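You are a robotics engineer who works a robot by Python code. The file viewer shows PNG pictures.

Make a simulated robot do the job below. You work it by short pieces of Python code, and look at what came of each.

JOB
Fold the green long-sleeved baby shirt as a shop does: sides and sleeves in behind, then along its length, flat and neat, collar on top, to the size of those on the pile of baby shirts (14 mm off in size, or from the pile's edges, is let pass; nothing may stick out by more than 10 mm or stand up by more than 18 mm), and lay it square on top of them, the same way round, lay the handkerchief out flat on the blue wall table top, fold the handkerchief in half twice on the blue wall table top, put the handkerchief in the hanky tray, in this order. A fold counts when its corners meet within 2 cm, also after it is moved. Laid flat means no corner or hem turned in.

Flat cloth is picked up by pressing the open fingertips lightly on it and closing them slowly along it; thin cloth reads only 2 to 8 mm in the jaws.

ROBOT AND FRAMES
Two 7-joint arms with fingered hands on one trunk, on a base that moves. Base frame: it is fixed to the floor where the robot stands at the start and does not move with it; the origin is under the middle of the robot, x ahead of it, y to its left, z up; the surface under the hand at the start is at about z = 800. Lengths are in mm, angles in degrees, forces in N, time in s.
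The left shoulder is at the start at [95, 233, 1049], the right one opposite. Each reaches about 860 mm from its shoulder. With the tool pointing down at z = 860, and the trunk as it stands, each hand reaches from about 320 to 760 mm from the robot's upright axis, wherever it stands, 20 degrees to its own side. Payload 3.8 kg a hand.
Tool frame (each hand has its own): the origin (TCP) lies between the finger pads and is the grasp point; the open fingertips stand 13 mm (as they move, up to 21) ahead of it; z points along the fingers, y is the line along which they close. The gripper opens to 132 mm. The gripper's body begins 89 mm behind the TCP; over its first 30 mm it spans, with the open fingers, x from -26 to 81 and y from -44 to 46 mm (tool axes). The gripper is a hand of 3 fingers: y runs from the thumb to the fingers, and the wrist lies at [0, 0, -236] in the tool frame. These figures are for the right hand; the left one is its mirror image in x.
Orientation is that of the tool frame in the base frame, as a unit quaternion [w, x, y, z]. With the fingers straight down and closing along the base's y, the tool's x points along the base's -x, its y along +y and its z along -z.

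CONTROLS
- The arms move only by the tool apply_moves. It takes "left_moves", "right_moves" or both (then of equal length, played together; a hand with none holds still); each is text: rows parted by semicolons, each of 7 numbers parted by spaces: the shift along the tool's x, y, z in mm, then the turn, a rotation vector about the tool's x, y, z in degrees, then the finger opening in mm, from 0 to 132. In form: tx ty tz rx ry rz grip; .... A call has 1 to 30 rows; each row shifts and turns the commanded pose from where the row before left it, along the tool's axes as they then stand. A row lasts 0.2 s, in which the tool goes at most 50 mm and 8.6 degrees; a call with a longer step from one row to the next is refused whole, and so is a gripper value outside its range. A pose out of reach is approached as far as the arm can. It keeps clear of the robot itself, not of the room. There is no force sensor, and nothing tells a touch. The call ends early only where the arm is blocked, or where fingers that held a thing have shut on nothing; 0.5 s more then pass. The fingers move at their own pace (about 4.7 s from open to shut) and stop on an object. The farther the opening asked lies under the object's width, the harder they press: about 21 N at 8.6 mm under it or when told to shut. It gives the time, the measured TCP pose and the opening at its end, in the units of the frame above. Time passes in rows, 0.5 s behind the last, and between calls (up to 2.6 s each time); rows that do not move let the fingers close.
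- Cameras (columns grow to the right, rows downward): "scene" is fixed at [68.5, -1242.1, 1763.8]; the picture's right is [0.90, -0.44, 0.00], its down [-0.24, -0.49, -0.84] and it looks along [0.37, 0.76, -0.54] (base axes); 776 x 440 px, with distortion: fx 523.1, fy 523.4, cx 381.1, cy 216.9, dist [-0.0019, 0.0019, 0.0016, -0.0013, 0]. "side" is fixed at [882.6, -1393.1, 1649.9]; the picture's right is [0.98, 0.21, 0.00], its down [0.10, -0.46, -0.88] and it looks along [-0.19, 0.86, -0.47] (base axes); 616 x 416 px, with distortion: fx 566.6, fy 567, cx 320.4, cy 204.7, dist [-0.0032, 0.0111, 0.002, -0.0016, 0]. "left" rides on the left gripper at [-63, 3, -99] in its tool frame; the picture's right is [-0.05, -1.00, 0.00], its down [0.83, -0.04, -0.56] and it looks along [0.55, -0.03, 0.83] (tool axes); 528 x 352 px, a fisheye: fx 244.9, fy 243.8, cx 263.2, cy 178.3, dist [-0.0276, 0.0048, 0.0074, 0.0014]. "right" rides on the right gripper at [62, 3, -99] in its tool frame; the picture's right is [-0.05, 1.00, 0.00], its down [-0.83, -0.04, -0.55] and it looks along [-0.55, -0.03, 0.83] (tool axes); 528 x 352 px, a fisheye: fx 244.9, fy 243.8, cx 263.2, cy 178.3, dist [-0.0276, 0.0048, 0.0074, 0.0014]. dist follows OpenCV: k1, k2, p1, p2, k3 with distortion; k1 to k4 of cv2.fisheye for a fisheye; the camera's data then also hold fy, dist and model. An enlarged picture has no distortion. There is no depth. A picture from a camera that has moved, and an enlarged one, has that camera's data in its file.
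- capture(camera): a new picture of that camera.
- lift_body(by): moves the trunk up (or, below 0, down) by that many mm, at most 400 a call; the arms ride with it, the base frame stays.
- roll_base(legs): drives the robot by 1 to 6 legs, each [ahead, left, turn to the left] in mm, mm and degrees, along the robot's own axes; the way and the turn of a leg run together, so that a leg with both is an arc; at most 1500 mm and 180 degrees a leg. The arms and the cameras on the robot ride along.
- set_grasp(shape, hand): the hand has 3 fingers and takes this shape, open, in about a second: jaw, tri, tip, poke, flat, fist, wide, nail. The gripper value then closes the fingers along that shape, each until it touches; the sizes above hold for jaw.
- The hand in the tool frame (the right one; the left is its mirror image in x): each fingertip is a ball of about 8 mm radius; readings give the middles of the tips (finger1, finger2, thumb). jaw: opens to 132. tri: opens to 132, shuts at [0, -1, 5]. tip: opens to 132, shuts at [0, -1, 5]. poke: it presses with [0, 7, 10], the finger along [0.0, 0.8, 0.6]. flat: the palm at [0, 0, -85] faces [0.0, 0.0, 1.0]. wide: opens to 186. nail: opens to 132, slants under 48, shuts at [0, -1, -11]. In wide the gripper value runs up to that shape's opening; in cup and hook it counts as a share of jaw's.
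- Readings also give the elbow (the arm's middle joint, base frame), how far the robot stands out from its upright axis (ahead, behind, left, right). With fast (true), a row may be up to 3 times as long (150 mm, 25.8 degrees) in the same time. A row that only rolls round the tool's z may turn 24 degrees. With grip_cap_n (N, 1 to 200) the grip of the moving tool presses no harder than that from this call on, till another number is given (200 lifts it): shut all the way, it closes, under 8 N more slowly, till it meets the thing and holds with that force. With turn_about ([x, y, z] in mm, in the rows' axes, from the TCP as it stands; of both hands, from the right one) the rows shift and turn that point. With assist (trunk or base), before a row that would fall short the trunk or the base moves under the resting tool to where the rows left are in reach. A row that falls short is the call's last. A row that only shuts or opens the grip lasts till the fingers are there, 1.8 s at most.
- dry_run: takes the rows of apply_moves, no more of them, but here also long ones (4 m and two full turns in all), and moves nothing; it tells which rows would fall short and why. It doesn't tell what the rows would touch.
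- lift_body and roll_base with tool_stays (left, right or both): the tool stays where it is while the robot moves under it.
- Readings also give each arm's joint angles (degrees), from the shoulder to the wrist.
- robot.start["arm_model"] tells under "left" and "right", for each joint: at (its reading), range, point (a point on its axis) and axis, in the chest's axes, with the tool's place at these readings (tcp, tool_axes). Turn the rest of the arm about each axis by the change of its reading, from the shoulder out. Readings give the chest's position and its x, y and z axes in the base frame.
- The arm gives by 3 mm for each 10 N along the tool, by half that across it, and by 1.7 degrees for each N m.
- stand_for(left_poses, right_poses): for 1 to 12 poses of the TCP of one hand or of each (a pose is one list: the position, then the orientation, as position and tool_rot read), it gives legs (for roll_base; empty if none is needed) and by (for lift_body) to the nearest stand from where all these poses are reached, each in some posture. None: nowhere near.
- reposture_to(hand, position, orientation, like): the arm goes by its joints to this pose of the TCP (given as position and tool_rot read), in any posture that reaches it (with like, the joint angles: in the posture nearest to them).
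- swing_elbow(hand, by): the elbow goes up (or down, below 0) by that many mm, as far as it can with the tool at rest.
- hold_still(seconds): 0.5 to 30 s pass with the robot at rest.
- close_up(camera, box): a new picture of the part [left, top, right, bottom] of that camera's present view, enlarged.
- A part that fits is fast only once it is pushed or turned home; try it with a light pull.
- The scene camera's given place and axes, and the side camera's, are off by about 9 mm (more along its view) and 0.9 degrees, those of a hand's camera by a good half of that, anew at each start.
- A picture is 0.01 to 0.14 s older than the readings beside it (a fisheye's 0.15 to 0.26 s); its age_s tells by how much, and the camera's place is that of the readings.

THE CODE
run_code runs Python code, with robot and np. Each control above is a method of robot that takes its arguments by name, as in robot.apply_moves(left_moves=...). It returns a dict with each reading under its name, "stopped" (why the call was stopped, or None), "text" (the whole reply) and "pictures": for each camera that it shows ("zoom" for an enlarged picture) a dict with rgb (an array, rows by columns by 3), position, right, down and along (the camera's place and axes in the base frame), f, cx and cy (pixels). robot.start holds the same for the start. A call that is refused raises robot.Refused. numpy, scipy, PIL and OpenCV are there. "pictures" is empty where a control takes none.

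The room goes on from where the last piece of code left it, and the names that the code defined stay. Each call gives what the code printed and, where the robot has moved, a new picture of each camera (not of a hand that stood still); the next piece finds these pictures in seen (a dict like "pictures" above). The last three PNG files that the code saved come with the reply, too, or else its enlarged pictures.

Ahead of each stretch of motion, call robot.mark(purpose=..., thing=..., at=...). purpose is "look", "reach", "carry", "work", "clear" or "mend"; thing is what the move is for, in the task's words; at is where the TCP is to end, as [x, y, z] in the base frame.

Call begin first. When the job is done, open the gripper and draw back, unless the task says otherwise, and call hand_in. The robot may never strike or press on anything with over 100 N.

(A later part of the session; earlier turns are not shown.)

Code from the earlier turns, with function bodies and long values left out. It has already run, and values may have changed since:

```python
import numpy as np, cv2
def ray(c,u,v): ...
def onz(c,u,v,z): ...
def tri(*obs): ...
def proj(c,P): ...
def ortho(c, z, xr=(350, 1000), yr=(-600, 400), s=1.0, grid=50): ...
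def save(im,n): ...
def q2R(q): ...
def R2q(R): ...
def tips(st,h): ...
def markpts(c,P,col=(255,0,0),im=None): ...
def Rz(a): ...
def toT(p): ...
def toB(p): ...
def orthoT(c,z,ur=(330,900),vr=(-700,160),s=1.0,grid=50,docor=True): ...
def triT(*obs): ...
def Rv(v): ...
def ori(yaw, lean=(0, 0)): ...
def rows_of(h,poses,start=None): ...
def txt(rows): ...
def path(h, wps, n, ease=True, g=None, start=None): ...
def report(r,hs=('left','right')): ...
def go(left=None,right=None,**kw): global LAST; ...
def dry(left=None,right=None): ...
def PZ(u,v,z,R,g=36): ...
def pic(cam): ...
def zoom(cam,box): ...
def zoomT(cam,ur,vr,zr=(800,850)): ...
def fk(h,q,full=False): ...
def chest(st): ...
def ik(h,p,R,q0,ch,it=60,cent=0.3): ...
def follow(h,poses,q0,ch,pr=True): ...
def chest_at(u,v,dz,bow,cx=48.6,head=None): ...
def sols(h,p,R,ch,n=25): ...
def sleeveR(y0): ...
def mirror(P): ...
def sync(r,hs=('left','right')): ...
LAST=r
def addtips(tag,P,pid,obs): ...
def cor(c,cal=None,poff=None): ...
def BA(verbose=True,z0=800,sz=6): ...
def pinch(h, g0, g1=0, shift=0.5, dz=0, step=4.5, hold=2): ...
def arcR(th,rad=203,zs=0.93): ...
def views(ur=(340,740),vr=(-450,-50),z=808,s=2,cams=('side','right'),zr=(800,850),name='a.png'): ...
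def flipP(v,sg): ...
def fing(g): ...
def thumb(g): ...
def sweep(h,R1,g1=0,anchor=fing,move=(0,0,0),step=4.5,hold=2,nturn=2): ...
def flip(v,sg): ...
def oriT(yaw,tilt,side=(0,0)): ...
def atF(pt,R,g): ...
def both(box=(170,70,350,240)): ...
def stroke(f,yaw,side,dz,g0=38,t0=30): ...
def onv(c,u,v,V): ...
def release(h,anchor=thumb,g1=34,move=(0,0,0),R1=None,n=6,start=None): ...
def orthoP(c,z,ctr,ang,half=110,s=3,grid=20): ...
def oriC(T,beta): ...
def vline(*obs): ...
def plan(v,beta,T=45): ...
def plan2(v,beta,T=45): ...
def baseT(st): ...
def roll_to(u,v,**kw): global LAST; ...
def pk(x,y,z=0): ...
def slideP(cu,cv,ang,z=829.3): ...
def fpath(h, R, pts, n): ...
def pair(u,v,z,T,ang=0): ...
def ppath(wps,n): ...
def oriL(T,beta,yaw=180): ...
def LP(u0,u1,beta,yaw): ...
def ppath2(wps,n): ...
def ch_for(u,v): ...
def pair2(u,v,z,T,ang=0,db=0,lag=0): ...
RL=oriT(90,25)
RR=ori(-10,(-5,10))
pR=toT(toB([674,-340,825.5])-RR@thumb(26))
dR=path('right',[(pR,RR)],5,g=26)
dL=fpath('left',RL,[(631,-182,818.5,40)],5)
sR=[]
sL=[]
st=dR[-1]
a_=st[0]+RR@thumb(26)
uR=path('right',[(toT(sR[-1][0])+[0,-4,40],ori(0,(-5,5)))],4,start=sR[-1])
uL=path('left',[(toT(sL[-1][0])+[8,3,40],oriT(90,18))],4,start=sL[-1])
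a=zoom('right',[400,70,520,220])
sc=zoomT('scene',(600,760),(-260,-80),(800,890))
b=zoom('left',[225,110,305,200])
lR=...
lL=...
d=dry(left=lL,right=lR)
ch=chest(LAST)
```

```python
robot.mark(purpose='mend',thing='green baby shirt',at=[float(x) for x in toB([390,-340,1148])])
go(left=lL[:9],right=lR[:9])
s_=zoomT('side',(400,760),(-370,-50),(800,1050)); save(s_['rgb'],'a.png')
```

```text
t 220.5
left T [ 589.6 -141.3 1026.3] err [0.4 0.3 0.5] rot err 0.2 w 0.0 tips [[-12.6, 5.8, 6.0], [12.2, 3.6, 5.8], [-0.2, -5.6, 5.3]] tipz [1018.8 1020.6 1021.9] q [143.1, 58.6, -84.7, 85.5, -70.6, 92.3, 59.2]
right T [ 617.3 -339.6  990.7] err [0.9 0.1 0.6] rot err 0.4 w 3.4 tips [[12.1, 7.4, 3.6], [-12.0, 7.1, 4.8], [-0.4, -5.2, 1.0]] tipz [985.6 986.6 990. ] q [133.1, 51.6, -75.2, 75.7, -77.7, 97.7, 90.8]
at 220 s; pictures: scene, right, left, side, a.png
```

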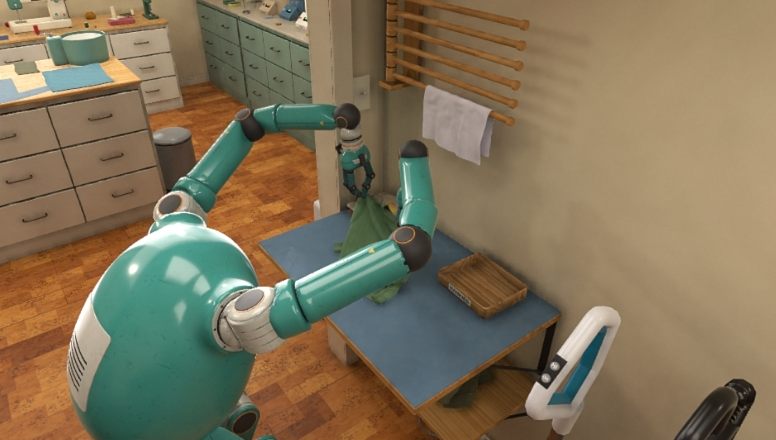

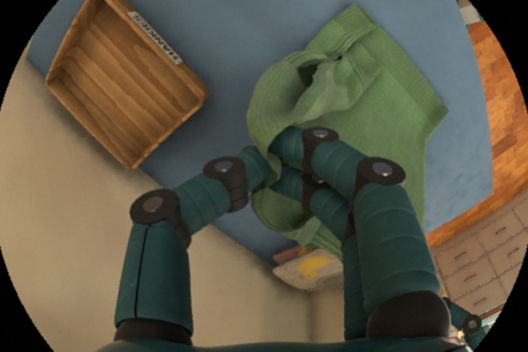

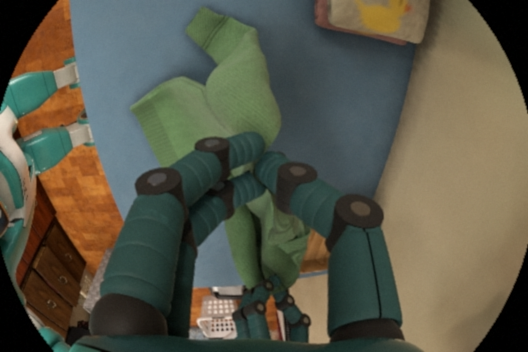

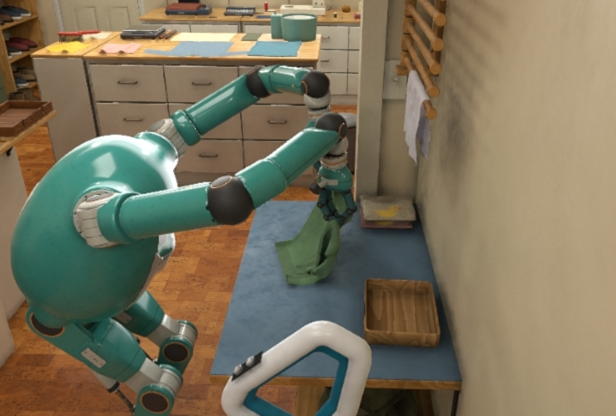

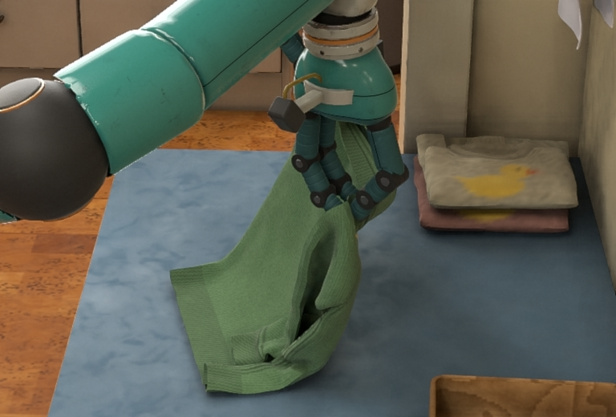

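```python
go(left=lL[9:],right=lR[9:])
s_=zoomT('side',(300,600),(-450,-20),(800,1180)); sc=zoomT('scene',(300,600),(-450,-20),(800,1180)); save(s_['rgb'],'a.png'); save(sc['rgb'],'b.png')
```

```text
t 223.9
left T [ 390.6 -125.  1152.7] err [ 0.6 -0.   0.7] rot err 0.2 w 0.0 tips [[-12.6, 5.8, 6.0], [12.2, 3.6, 5.8], [-0.2, -5.6, 5.3]] tipz [1144.6 1149.1 1147.4] q [158.8, 72.4, -75.0, 102.2, -42.6, 103.8, 76.9]
right T [ 391.1 -339.8 1148.1] err [1.1 0.2 0.1] rot err 0.3 w 3.4 tips [[12.1, 7.4, 3.6], [-12.0, 7.1, 4.8], [-0.4, -5.2, 1.0]] tipz [1142.5 1145.4 1147.2] q [149.9, 66.7, -62.5, 101.4, -46.9, 106.8, 82.4]
at 224 s; pictures: scene, right, left, side, a.png, b.png
```

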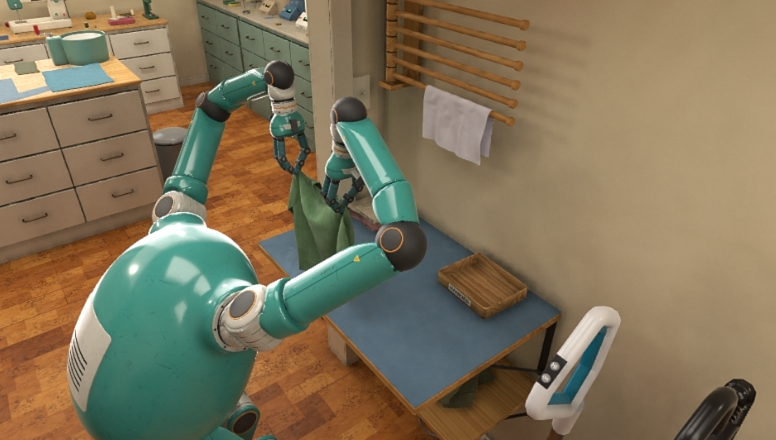

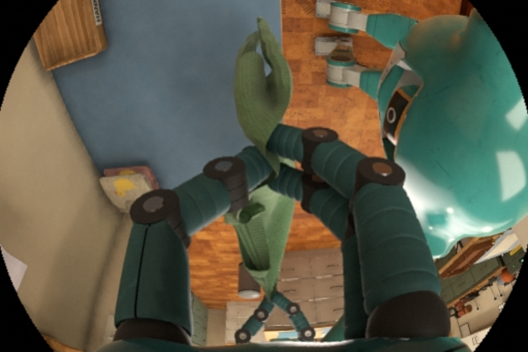

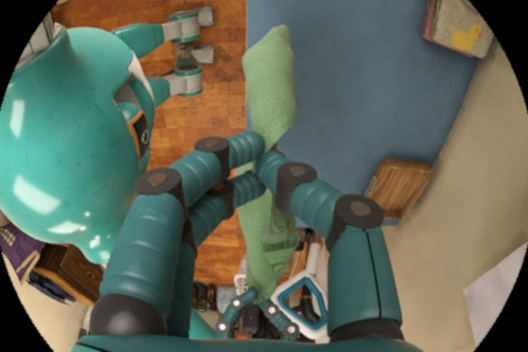

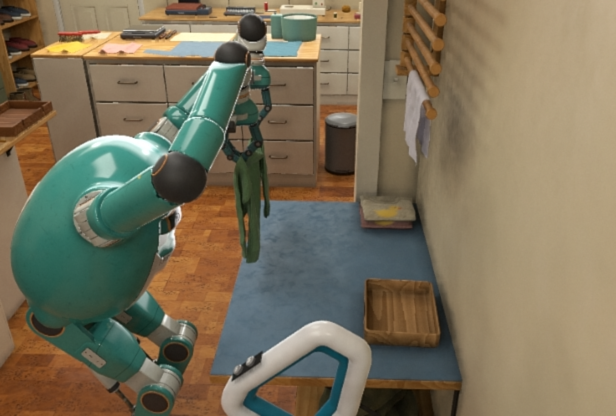

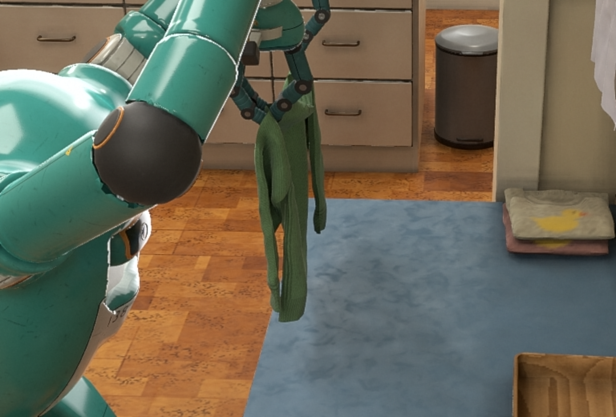

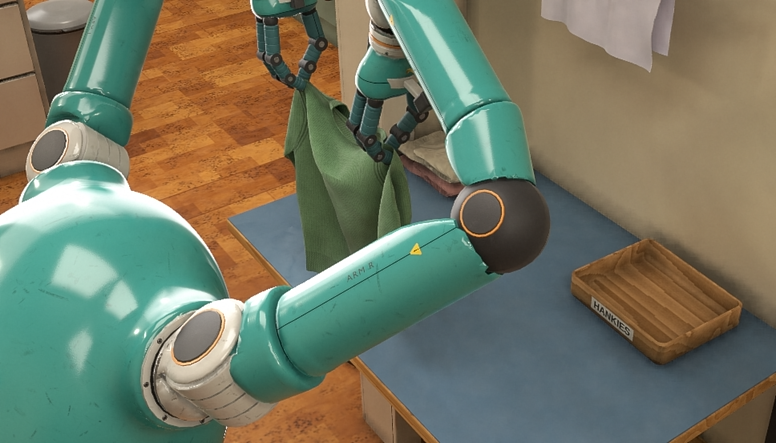

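```python
a=zoom('right',[200,5,330,155]); b=zoom('left',[205,5,335,155]); s2=zoomT('side',(350,450),(-450,-20),(790,1000))
save(np.hstack([b['rgb'],a['rgb']]),'a.png'); save(s2['rgb'],'b.png')
b3=zoom('left',[205,170,335,330]); a3=zoom('right',[200,170,330,330]); save(np.hstack([b3['rgb'],a3['rgb']]),'c.png')
```

```text
at 227 s; pictures: a.png, b.png, c.png
```

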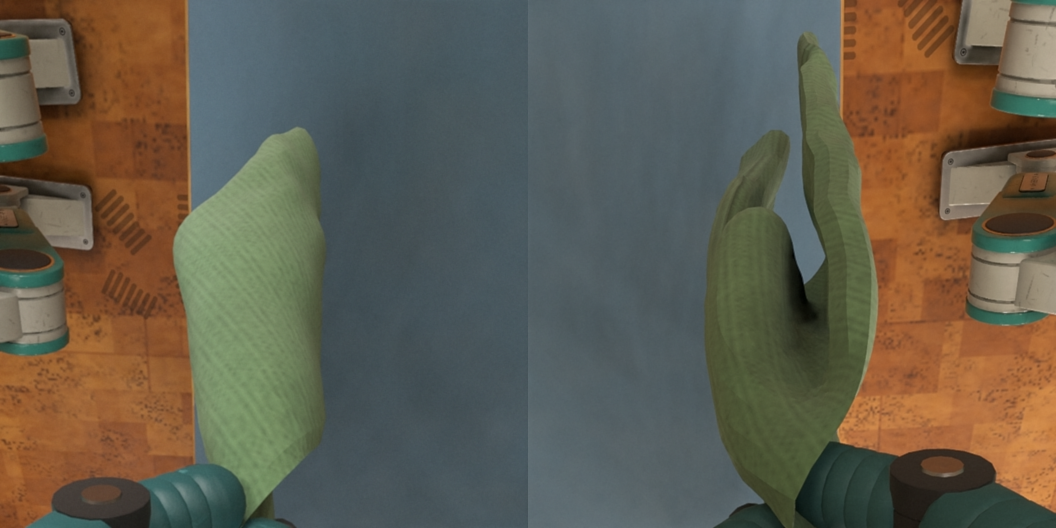

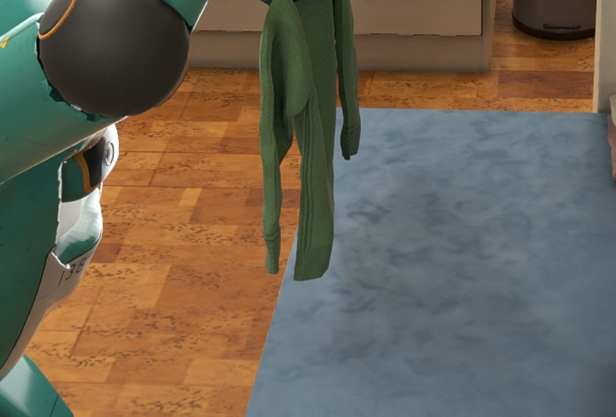

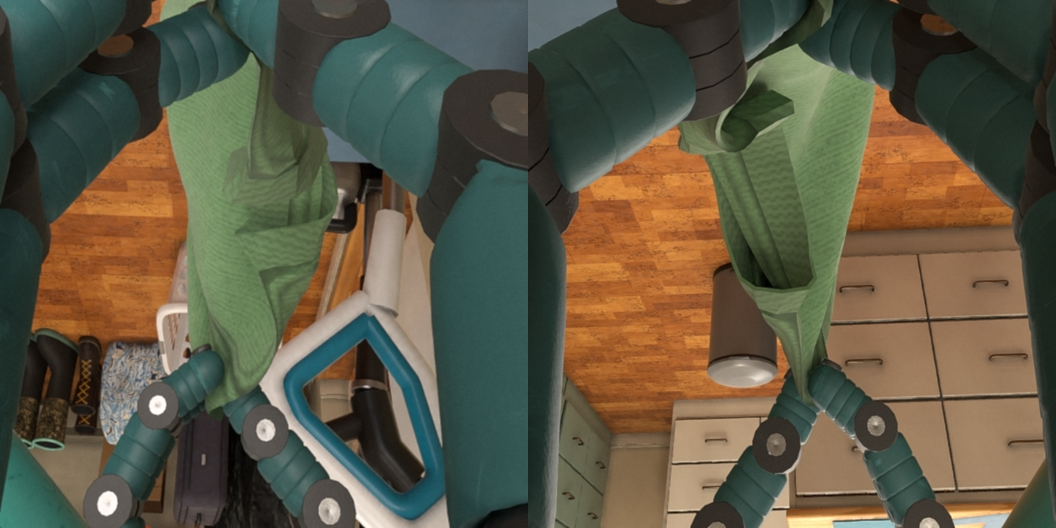

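```python
print('R cuff',triT((a,279,35),(s2,272,272)))
print('R hem',triT((a,252,132),(s2,297,278)))
print('L cuff',triT((b,297,128),(s2,348,158)))
print('collar L',triT((a3,280,295),(b3,300,170)))
sc=zoomT('scene',(350,450),(-400,-20),(800,1160)); save(sc['rgb'],'a.png')
```

```text
R cuff (array([ 377.3, -396.1,  904.7]), [0.8, 0.8])
R hem (array([ 391. , -360.1,  874.9]), [0.5, 0.5])
L cuff (array([409.6, -96.4, 853.1]), [3.9, 3.9])
collar L (array([ 400.5, -191.6, 1140.9]), [9.9, 9.9])
at 228 s; pictures: a.png
```

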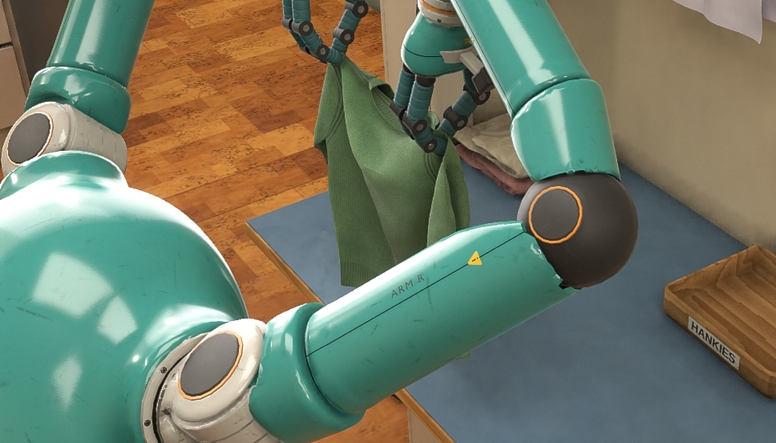

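```python
wl=[(388,1112),(415,1070),(520,975),(625,880),(680,835),(692,824)]
wr=[(388,1092),(410,1052),(508,963),(607,874),(660,834),(672,826)]
tl=[(0,10),(0,10),(0,7),(3,4),(5,2),(5,2)]
lL=path('left',[([u,-122,z],ori(90,t)) for (u,z),t in zip(wl,tl)],24)
lR=path('right',[([u,-346,z],ori(90,(t[0],-t[1]))) for (u,z),t in zip(wr,tl)],24)
d=dry(left=lL,right=lR)
if 'every row' in d['text']:
    robot.mark(purpose='mend',thing='green baby shirt',at=[float(x) for x in toB([672,-346,826])])
    go(left=lL,right=lR)
    cs=views(ur=(340,760),vr=(-480,20),z=808,s=1.6,cams=('side','scene'))
    a=zoom('right',[170,40,430,300]); b=zoom('left',[100,40,360,300]); save(np.hstack([b['rgb'],a['rgb']]),'b.png')
```

```text
every row is in reach
left fingertips at the last pose, as now bent (base frame): [[694.0, 18.0, 818.0], [701.0, -5.0, 820.0], [708.0, 8.0, 818.0]]
right fingertips at the last pose, as now bent (base frame): [[720.0, -229.0, 823.0], [716.0, -206.0, 824.0], [730.0, -215.0, 825.0]]
t 233.4
left T [ 691.7 -121.9  823.5] err [-0.3  0.1 -0.5] rot err 0.3 w 0.0 tips [[-12.6, 5.8, 6.0], [12.2, 3.6, 5.8], [-0.2, -5.6, 5.3]] tipz [817.5 818.5 817.7] q [123.3, 36.7, -91.3, 41.3, -69.9, 88.6, 30.6]
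right T [ 673.5 -346.3  826.5] err [ 1.5 -0.3  0.5] rot err 0.3 w 3.4 tips [[12.1, 7.4, 3.6], [-12.0, 7.1, 4.8], [-0.4, -5.2, 1.0]] tipz [823.1 822.8 825.1] q [121.0, 37.5, -82.4, 48.6, -77.5, 90.9, 37.0]
at 233 s; pictures: scene, right, left, side, a.png, b.png
```

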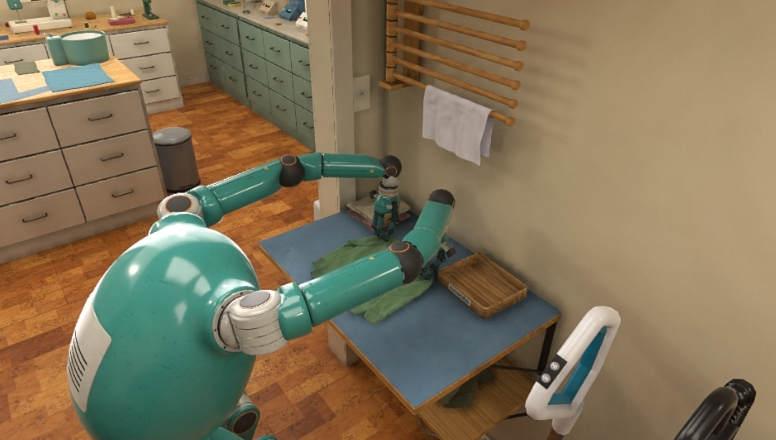

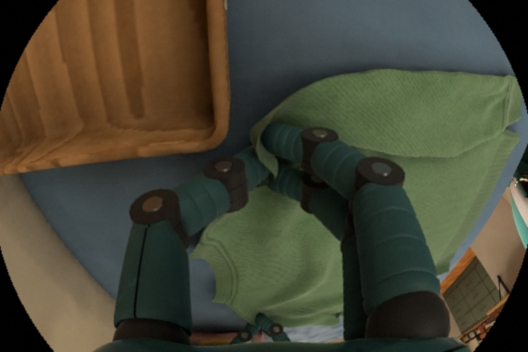

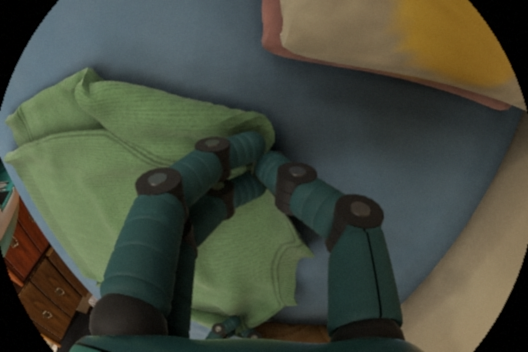

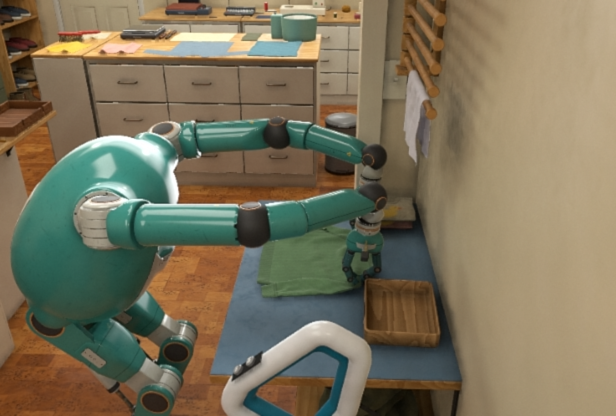

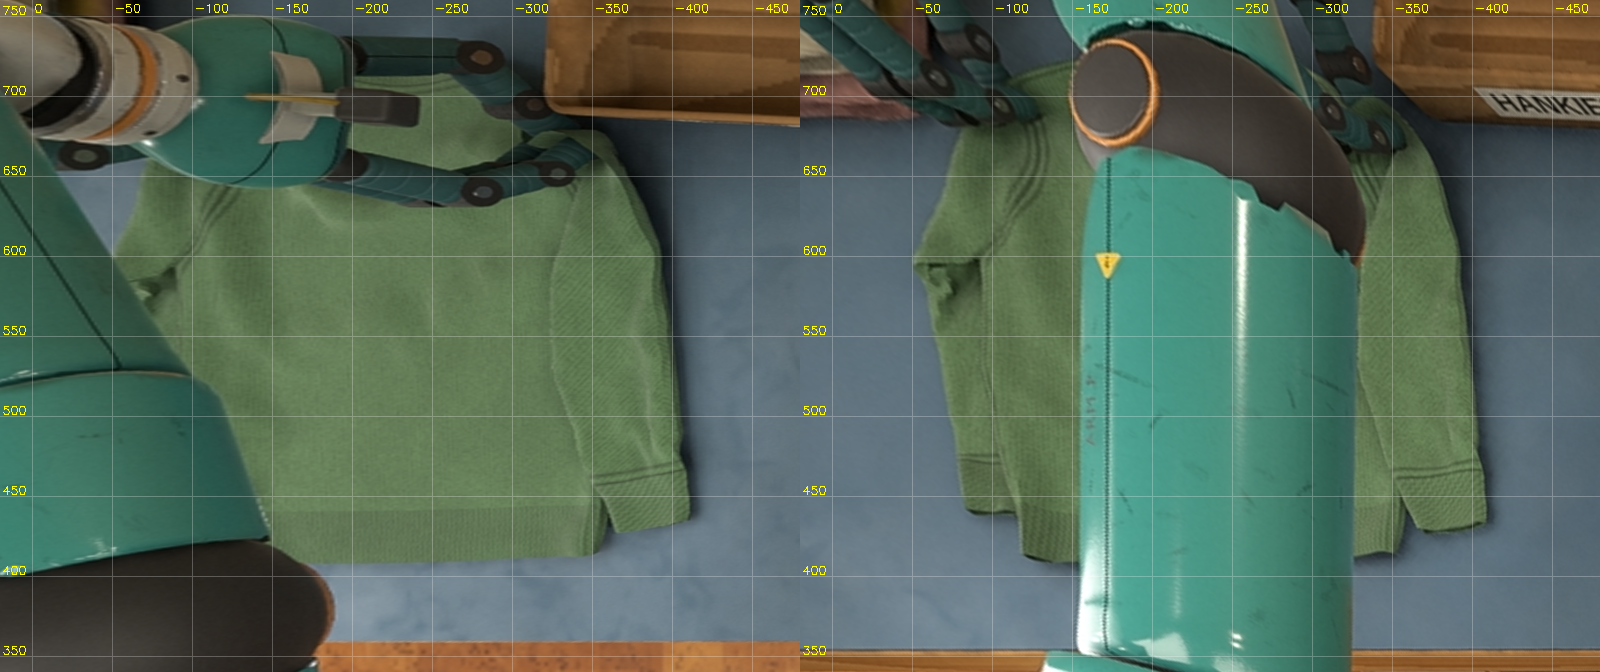

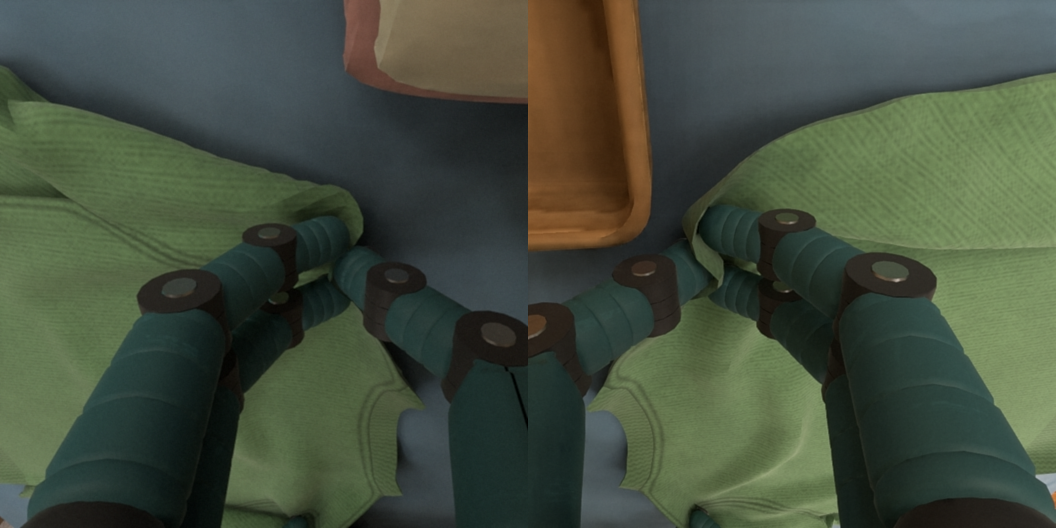

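```python
robot.mark(purpose='reach',thing='green baby shirt right cuff',at=[float(x) for x in toB([452,-383,817])])
relR=release('right',anchor=fing,g1=22,move=(3,0,6),n=4); relL=release('left',anchor=fing,g1=22,move=(3,0,8),n=4)
pr_=toT(relR[-1][0]); pl=toT(relL[-1][0])
upR=path('right',[(pr_+[-2,-3,45],relR[-1][1]),([620,-440,925],ori(120,(0,-8))),([520,-560,925],ori(170,(0,-10)))],18,g=36,start=relR[-1])
upL=path('left',[(pl+[-2,-3,45],relL[-1][1]),([580,-220,925],ori(90,(0,5))),([455,-365,895],ori(92,(0,8)))],18,g=36,start=relL[-1])
d=dry(left=relL+upL,right=relR+upR)
if 'every row' in d['text']:
    go(left=relL+upL,right=relR+upR)
    cs=views(ur=(380,760),vr=(-450,-20),z=807,s=1.4,cams=('side','scene','left'))
    s_=zoomT('side',(400,740),(-420,-40),(800,830)); save(s_['rgb'],'b.png')
```

```text
every row is in reach
left fingertips at the last pose, as now bent (base frame): [[507.0, -266.0, 888.0], [514.0, -288.0, 893.0], [521.0, -275.0, 891.0]]
right fingertips at the last pose, as now bent (base frame): [[627.0, -460.0, 921.0], [603.0, -461.0, 921.0], [615.0, -449.0, 926.0]]
t 238.3
left T [ 456.4 -365.5  896. ] err [ 1.4 -0.5  1. ] rot err 0.4 w 37.0 tips [[-11.5, 25.8, 5.5], [12.2, 26.6, 4.6], [0.6, -26.9, 4.1]] tipz [889.1 893.4 891.8] q [139.5, 31.1, -87.4, 91.8, -68.7, 73.6, 90.7]
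right T [ 520.7 -559.7  926.6] err [0.7 0.3 1.6] rot err 0.4 w 35.3 tips [[10.8, 26.6, 4.9], [-12.3, 25.7, 5.3], [0.3, -27.7, 4.6]] tipz [917.  917.4 926.7] q [111.2, 92.1, -66.2, 101.3, -68.4, 91.7, -42.9]
at 238 s; pictures: scene, right, left, side, a.png, b.png
```

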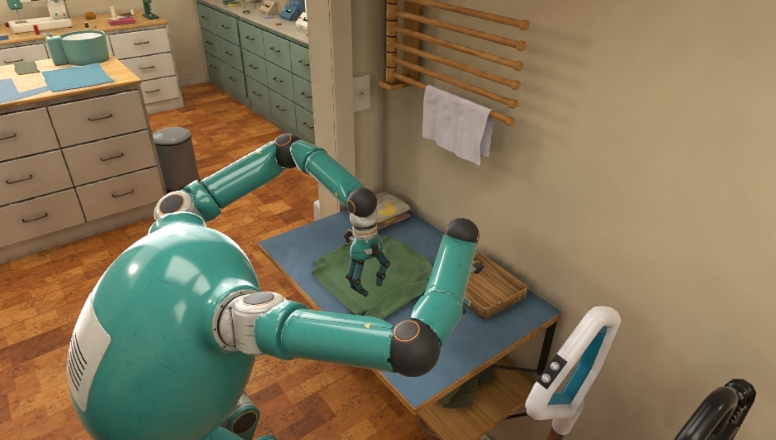

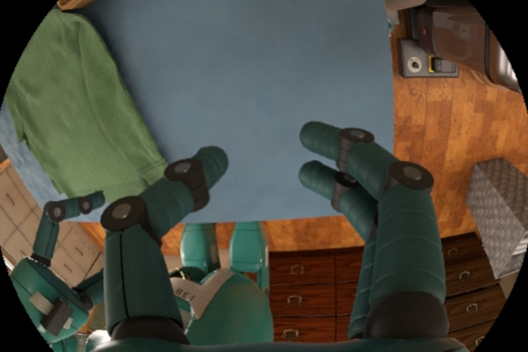

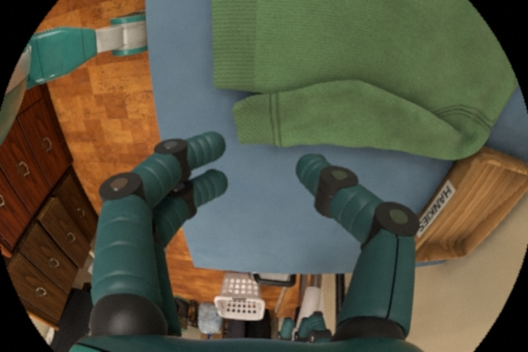

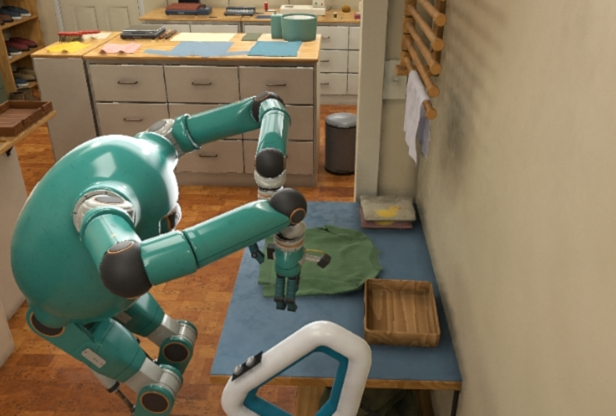

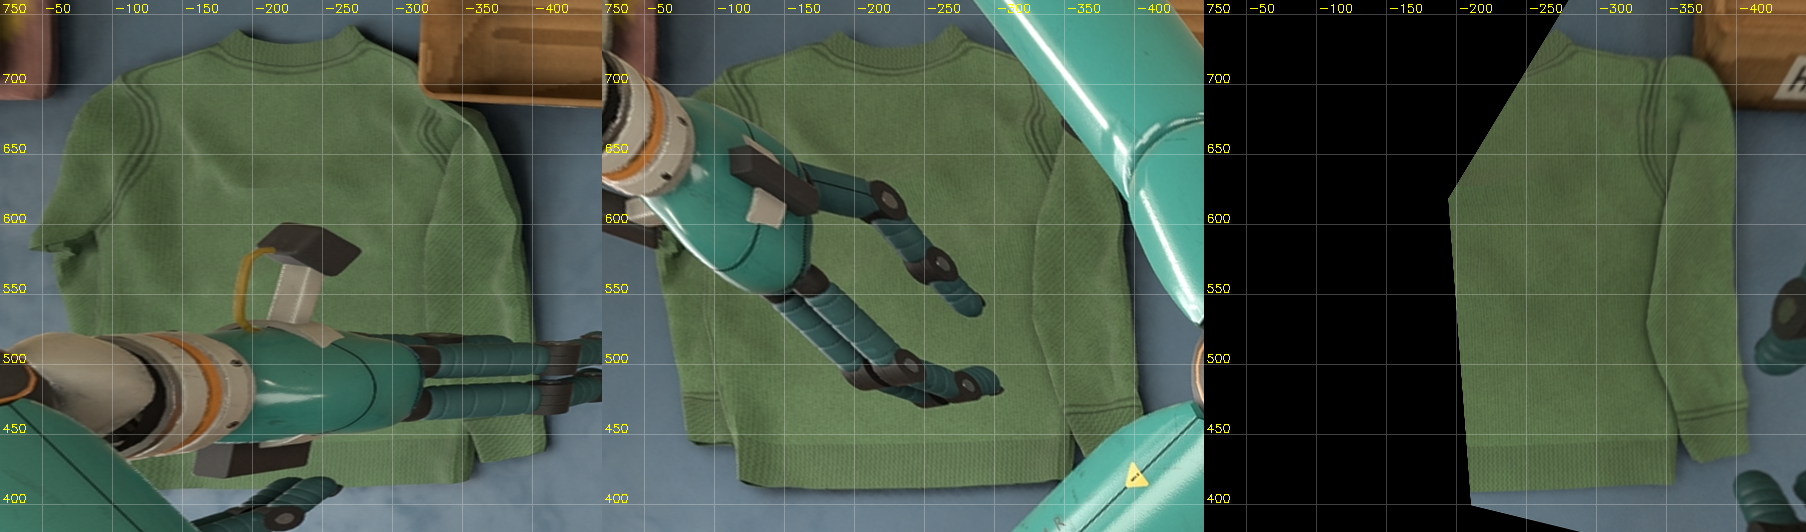

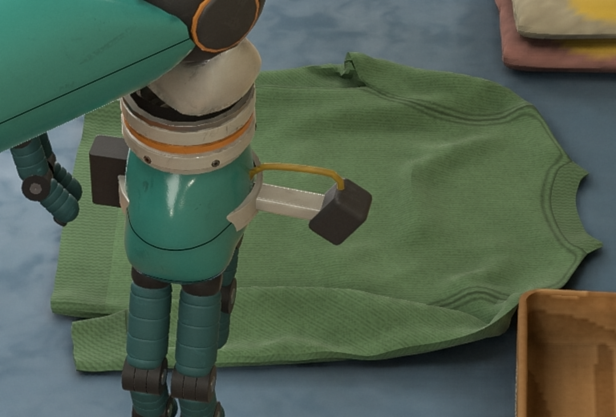

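```python
RL=ori(98)
dL=path('left',[([464,-382,845],RL),([466,-383,816.5],RL)],8,g=36)
robot.mark(purpose='reach',thing='green baby shirt right cuff',at=[float(x) for x in toB([466,-383,816.5])])
go(left=dL)
sL=pinch('left',36)
cL=path('left',[([487,-372,850],ori(94)),([500,-320,878],ori(76)),([530,-255,886],ori(55)),([575,-190,884],ori(36)),([600,-150,880],ori(26))],18,start=sL[-1])
d=dry(left=sL+cL)
if 'every row' in d['text']:
    robot.mark(purpose='work',thing='green baby shirt right side',at=[float(x) for x in toB([600,-120,880])])
    go(left=sL+cL[:4],grip_cap_n=14)
    b=zoom('left',[164,50,364,250]); save(b['rgb'],'a.png')
```

```text
t 240.1
left T [ 466.  -383.8  817.9] err [ 0.  -0.8  1.4] rot err 0.1 w 37.2 tips [[-11.5, 25.8, 5.5], [12.2, 26.6, 4.6], [0.6, -26.9, 4.1]] tipz [812.4 813.3 813.8] q [135.9, 19.2, -93.9, 80.5, -71.6, 74.9, 94.6]
every row is in reach
left fingertips at the last pose, as now bent (base frame): [[611.0, -9.0, 875.0], [592.0, -23.0, 875.0], [633.0, -59.0, 876.0]]
t 243.6
left T [ 491.  -358.4  863.5] err [0.3 0.1 0.7] rot err 0.1 w 2.6 tips [[-12.7, 7.3, 3.8], [12.5, 6.8, 3.9], [0.1, -4.9, 1.8]] tipz [859.7 859.6 861.7] q [137.5, 24.7, -90.7, 80.2, -69.9, 79.9, 80.5]
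at 244 s; pictures: scene, left, side, a.png
```

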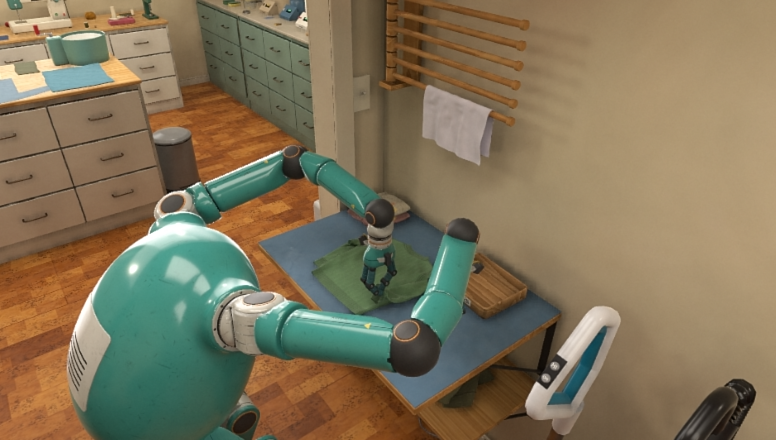

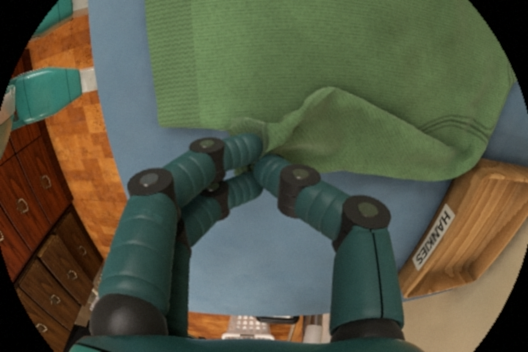

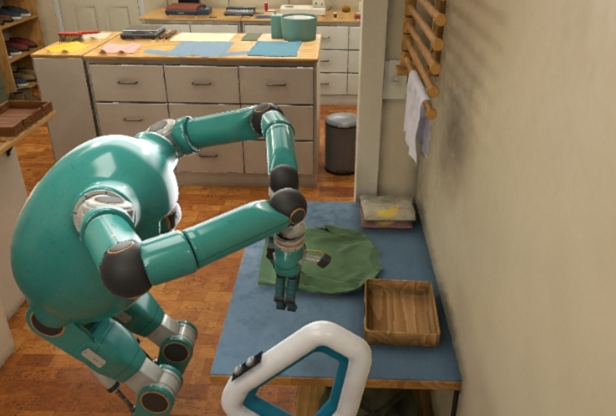

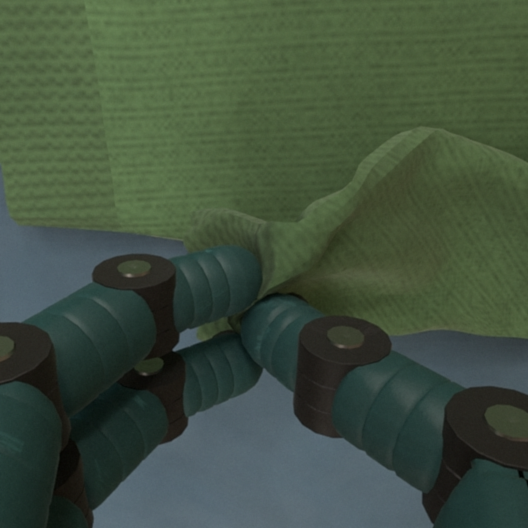

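```python
go(left=cL[4:])
cs=views(ur=(380,760),vr=(-420,-60),z=810,s=1.6,cams=('side','scene','right'))
s_=zoomT('side',(400,740),(-400,-100),(800,870)); save(s_['rgb'],'b.png')
```

```text
t 246.6
left T [ 599.5 -149.5  880.3] err [-0.5  0.5  0.3] rot err 0.1 w 2.6 tips [[-12.7, 7.3, 3.8], [12.5, 6.8, 3.9], [0.1, -4.9, 1.8]] tipz [876.5 876.4 878.5] q [128.4, 51.8, -86.4, 82.6, -75.2, 87.2, -5.6]
at 247 s; pictures: scene, left, side, a.png, b.png
```

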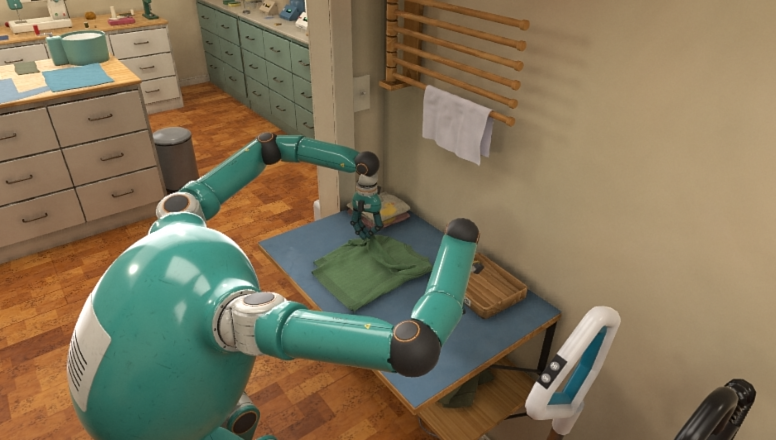

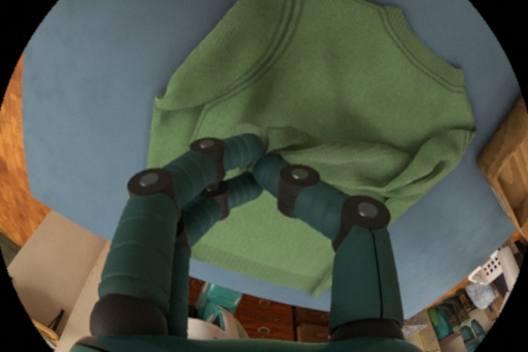

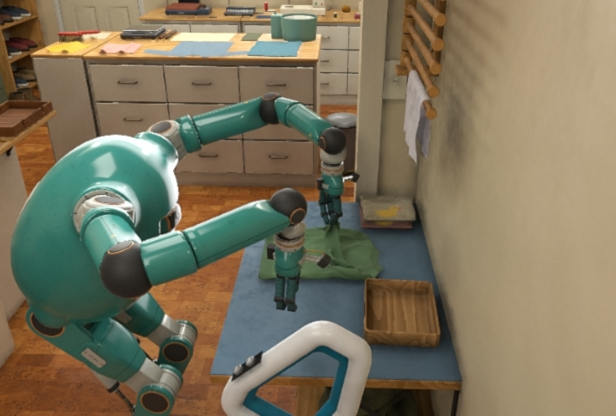

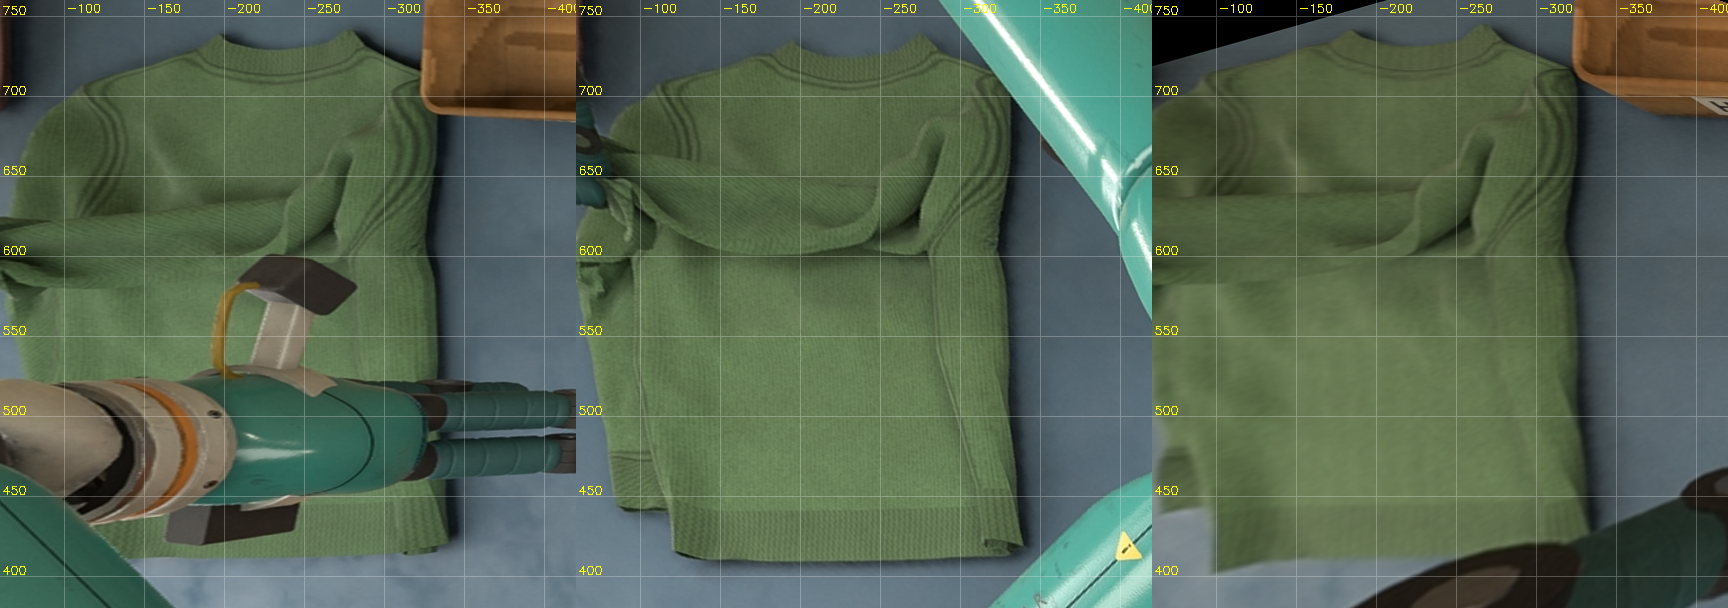

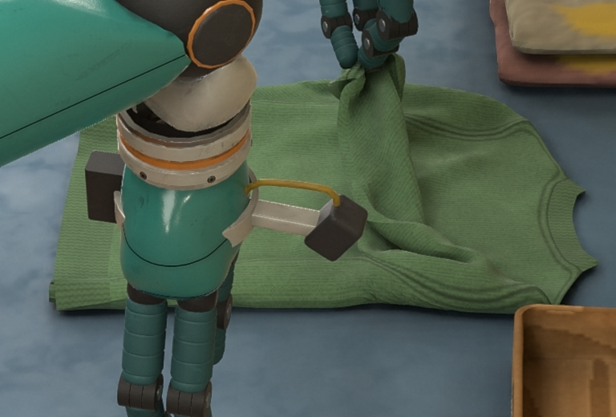

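```python
cL=path('left',[([556,-120,880],ori(32))],8)
hR=path('right',[([435,-345,890],ori(180,(0,-5)))],8,g=36)
d=dry(left=cL,right=hR)
if 'every row' in d['text']:
    go(left=cL,right=hR)
    cs=views(ur=(380,760),vr=(-420,-60),z=810,s=1.6,cams=('side','scene','right'))
    s_=zoomT('side',(400,740),(-400,-100),(800,870)); save(s_['rgb'],'b.png')
```

```text
every row is in reach
left fingertips at the last pose, as now bent (base frame): [[572.0, -3.0, 876.0], [555.0, -20.0, 876.0], [572.0, -20.0, 878.0]]
right fingertips at the last pose, as now bent (base frame): [[508.0, -282.0, 884.0], [485.0, -286.0, 884.0], [487.0, -232.0, 889.0]]
t 248.7
left T [ 556.1 -120.3  879.7] err [ 0.1 -0.3 -0.3] rot err 0.5 w 2.6 tips [[-12.7, 7.3, 3.8], [12.5, 6.8, 3.9], [0.1, -4.9, 1.8]] tipz [875.8 875.9 877.9] q [128.3, 60.6, -86.1, 96.6, -74.8, 86.2, 5.4]
right T [ 435.8 -344.5  891. ] err [0.8 0.5 1. ] rot err 0.6 w 35.3 tips [[10.8, 26.6, 4.9], [-12.3, 25.7, 5.3], [0.3, -27.7, 4.6]] tipz [884.1 883.6 888.6] q [120.7, 66.6, -70.2, 123.2, -75.4, 87.4, -6.1]
at 249 s; pictures: scene, right, left, side, a.png, b.png
```

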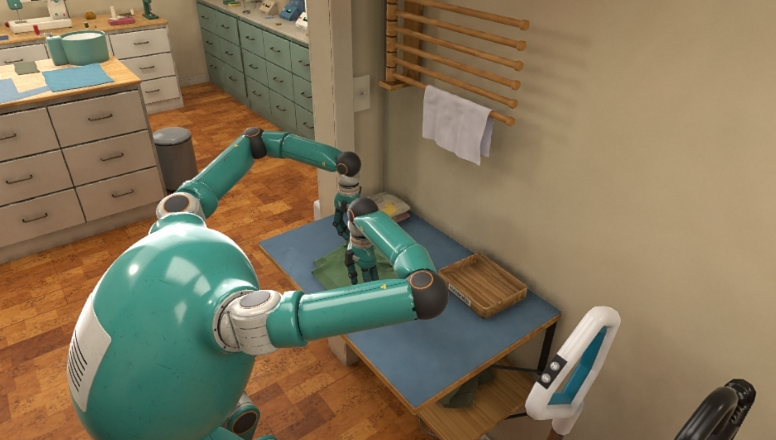

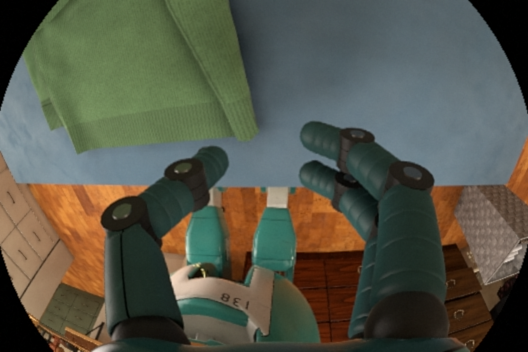

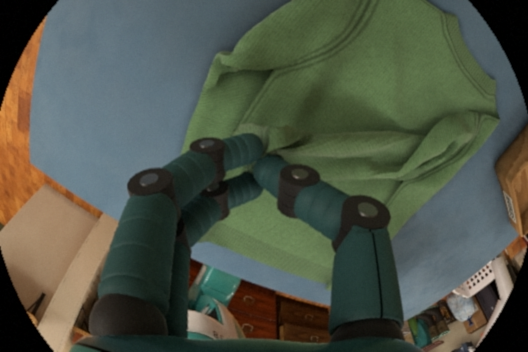

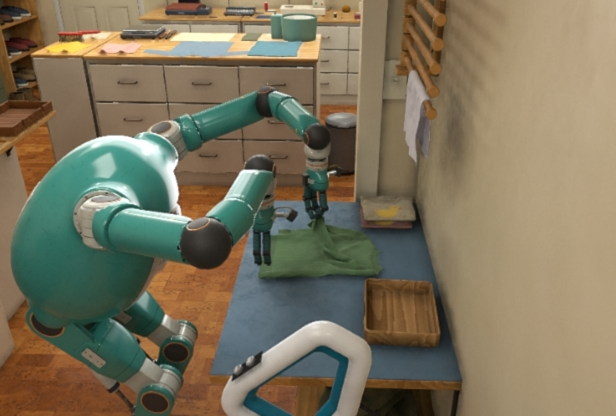

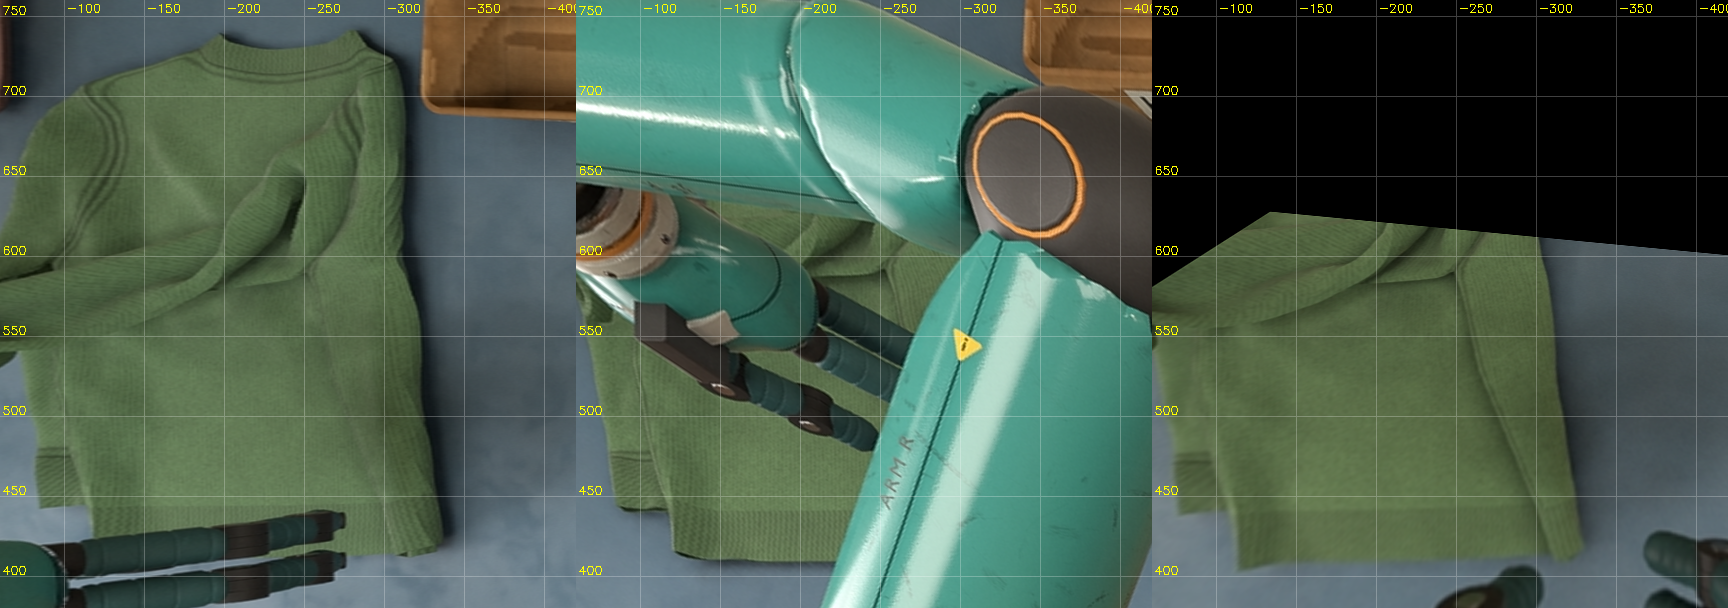

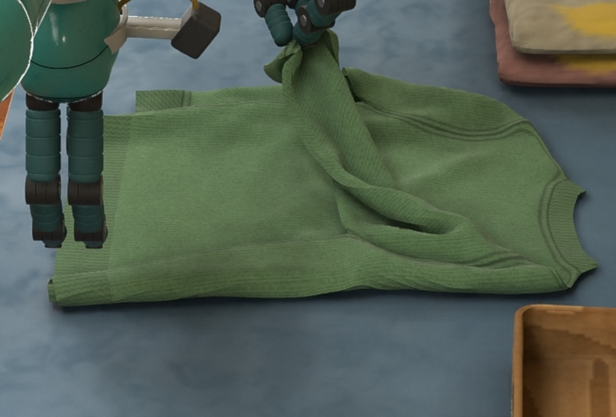

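```python
s_=zoomT('side',(530,680),(-270,-110),(805,885)); b=zoom('left',[240,85,480,215]); a=zoom('right',[60,10,270,150])
save(s_['rgb'],'a.png'); save(b['rgb'],'b.png'); save(a['rgb'],'c.png')
```

```text
at 249 s; pictures: a.png, b.png, c.png
```

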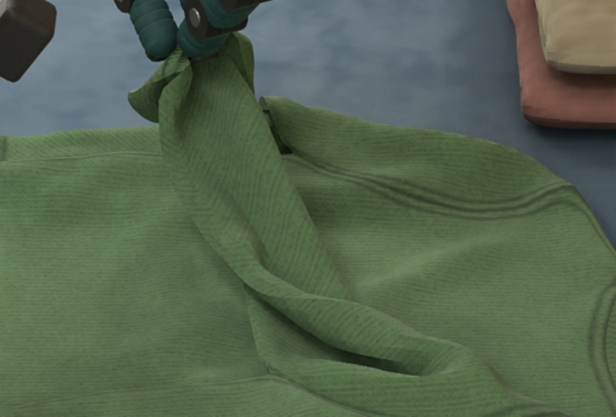

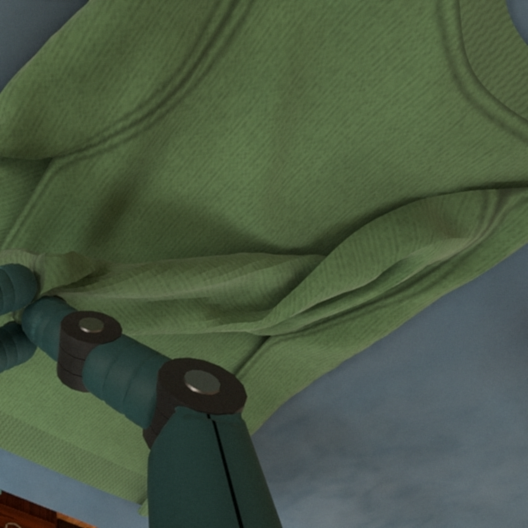

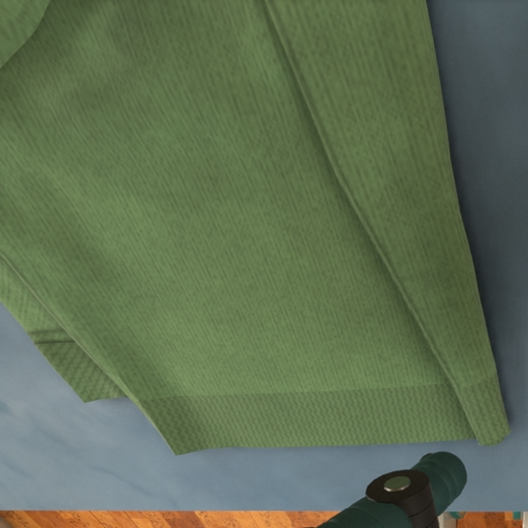

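```python
for px in [(482,445),(508,435),(455,390),(497,378)]: print(px,np.round(toT(onz(cor(a),*px,812))))
RR=ori(180)
dR=path('right',[([433,-322,850],RR),([433,-320,819.5],RR)],7,g=30)
sR=pinch('right',30,shift=0) if False else None
robot.mark(purpose='reach',thing='green baby shirt right hem corner',at=[float(x) for x in toB([433,-320,819.5])])
go(right=dR)
sR=pinch('right',30,shift=0,hold=2)
mR=path('right',[([433,-308,830],RR),([433,-286,827],RR)],6,start=sR[-1])
robot.mark(purpose='work',thing='green baby shirt right hem corner',at=[float(x) for x in toB([433,-286,827])])
go(right=sR+mR,grip_cap_n=8)
cs=views(ur=(380,760),vr=(-420,-60),z=810,s=1.6,cams=('side','right'))
a=zoom('right',[150,10,380,200]); save(a['rgb'],'b.png')
```

```text
(482, 445) [ 411. -318.  812.]
(508, 435) [ 418. -333.  812.]
(455, 390) [ 443. -306.  812.]
(497, 378) [ 449. -329.  812.]
t 250.7
right T [ 433.7 -320.2  820. ] err [ 0.7 -0.2  0.5] rot err 0.2 w 29.5 tips [[11.7, 23.0, 6.4], [-12.5, 22.2, 5.3], [-0.3, -23.2, 3.6]] tipz [813.6 814.7 816.4] q [117.2, 57.1, -77.8, 121.8, -85.3, 85.3, 0.0]
t 254.3
right T [ 433.5 -286.1  827.5] err [ 0.5 -0.1  0.5] rot err 0.2 w 11.0 tips [[12.4, 8.7, 3.2], [-12.2, 8.8, 2.7], [0.2, -8.9, 1.5]] tipz [824.3 824.8 826. ] q [119.1, 51.0, -77.2, 118.1, -84.6, 86.4, 2.7]
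at 254 s; pictures: scene, right, side, a.png, b.png
```

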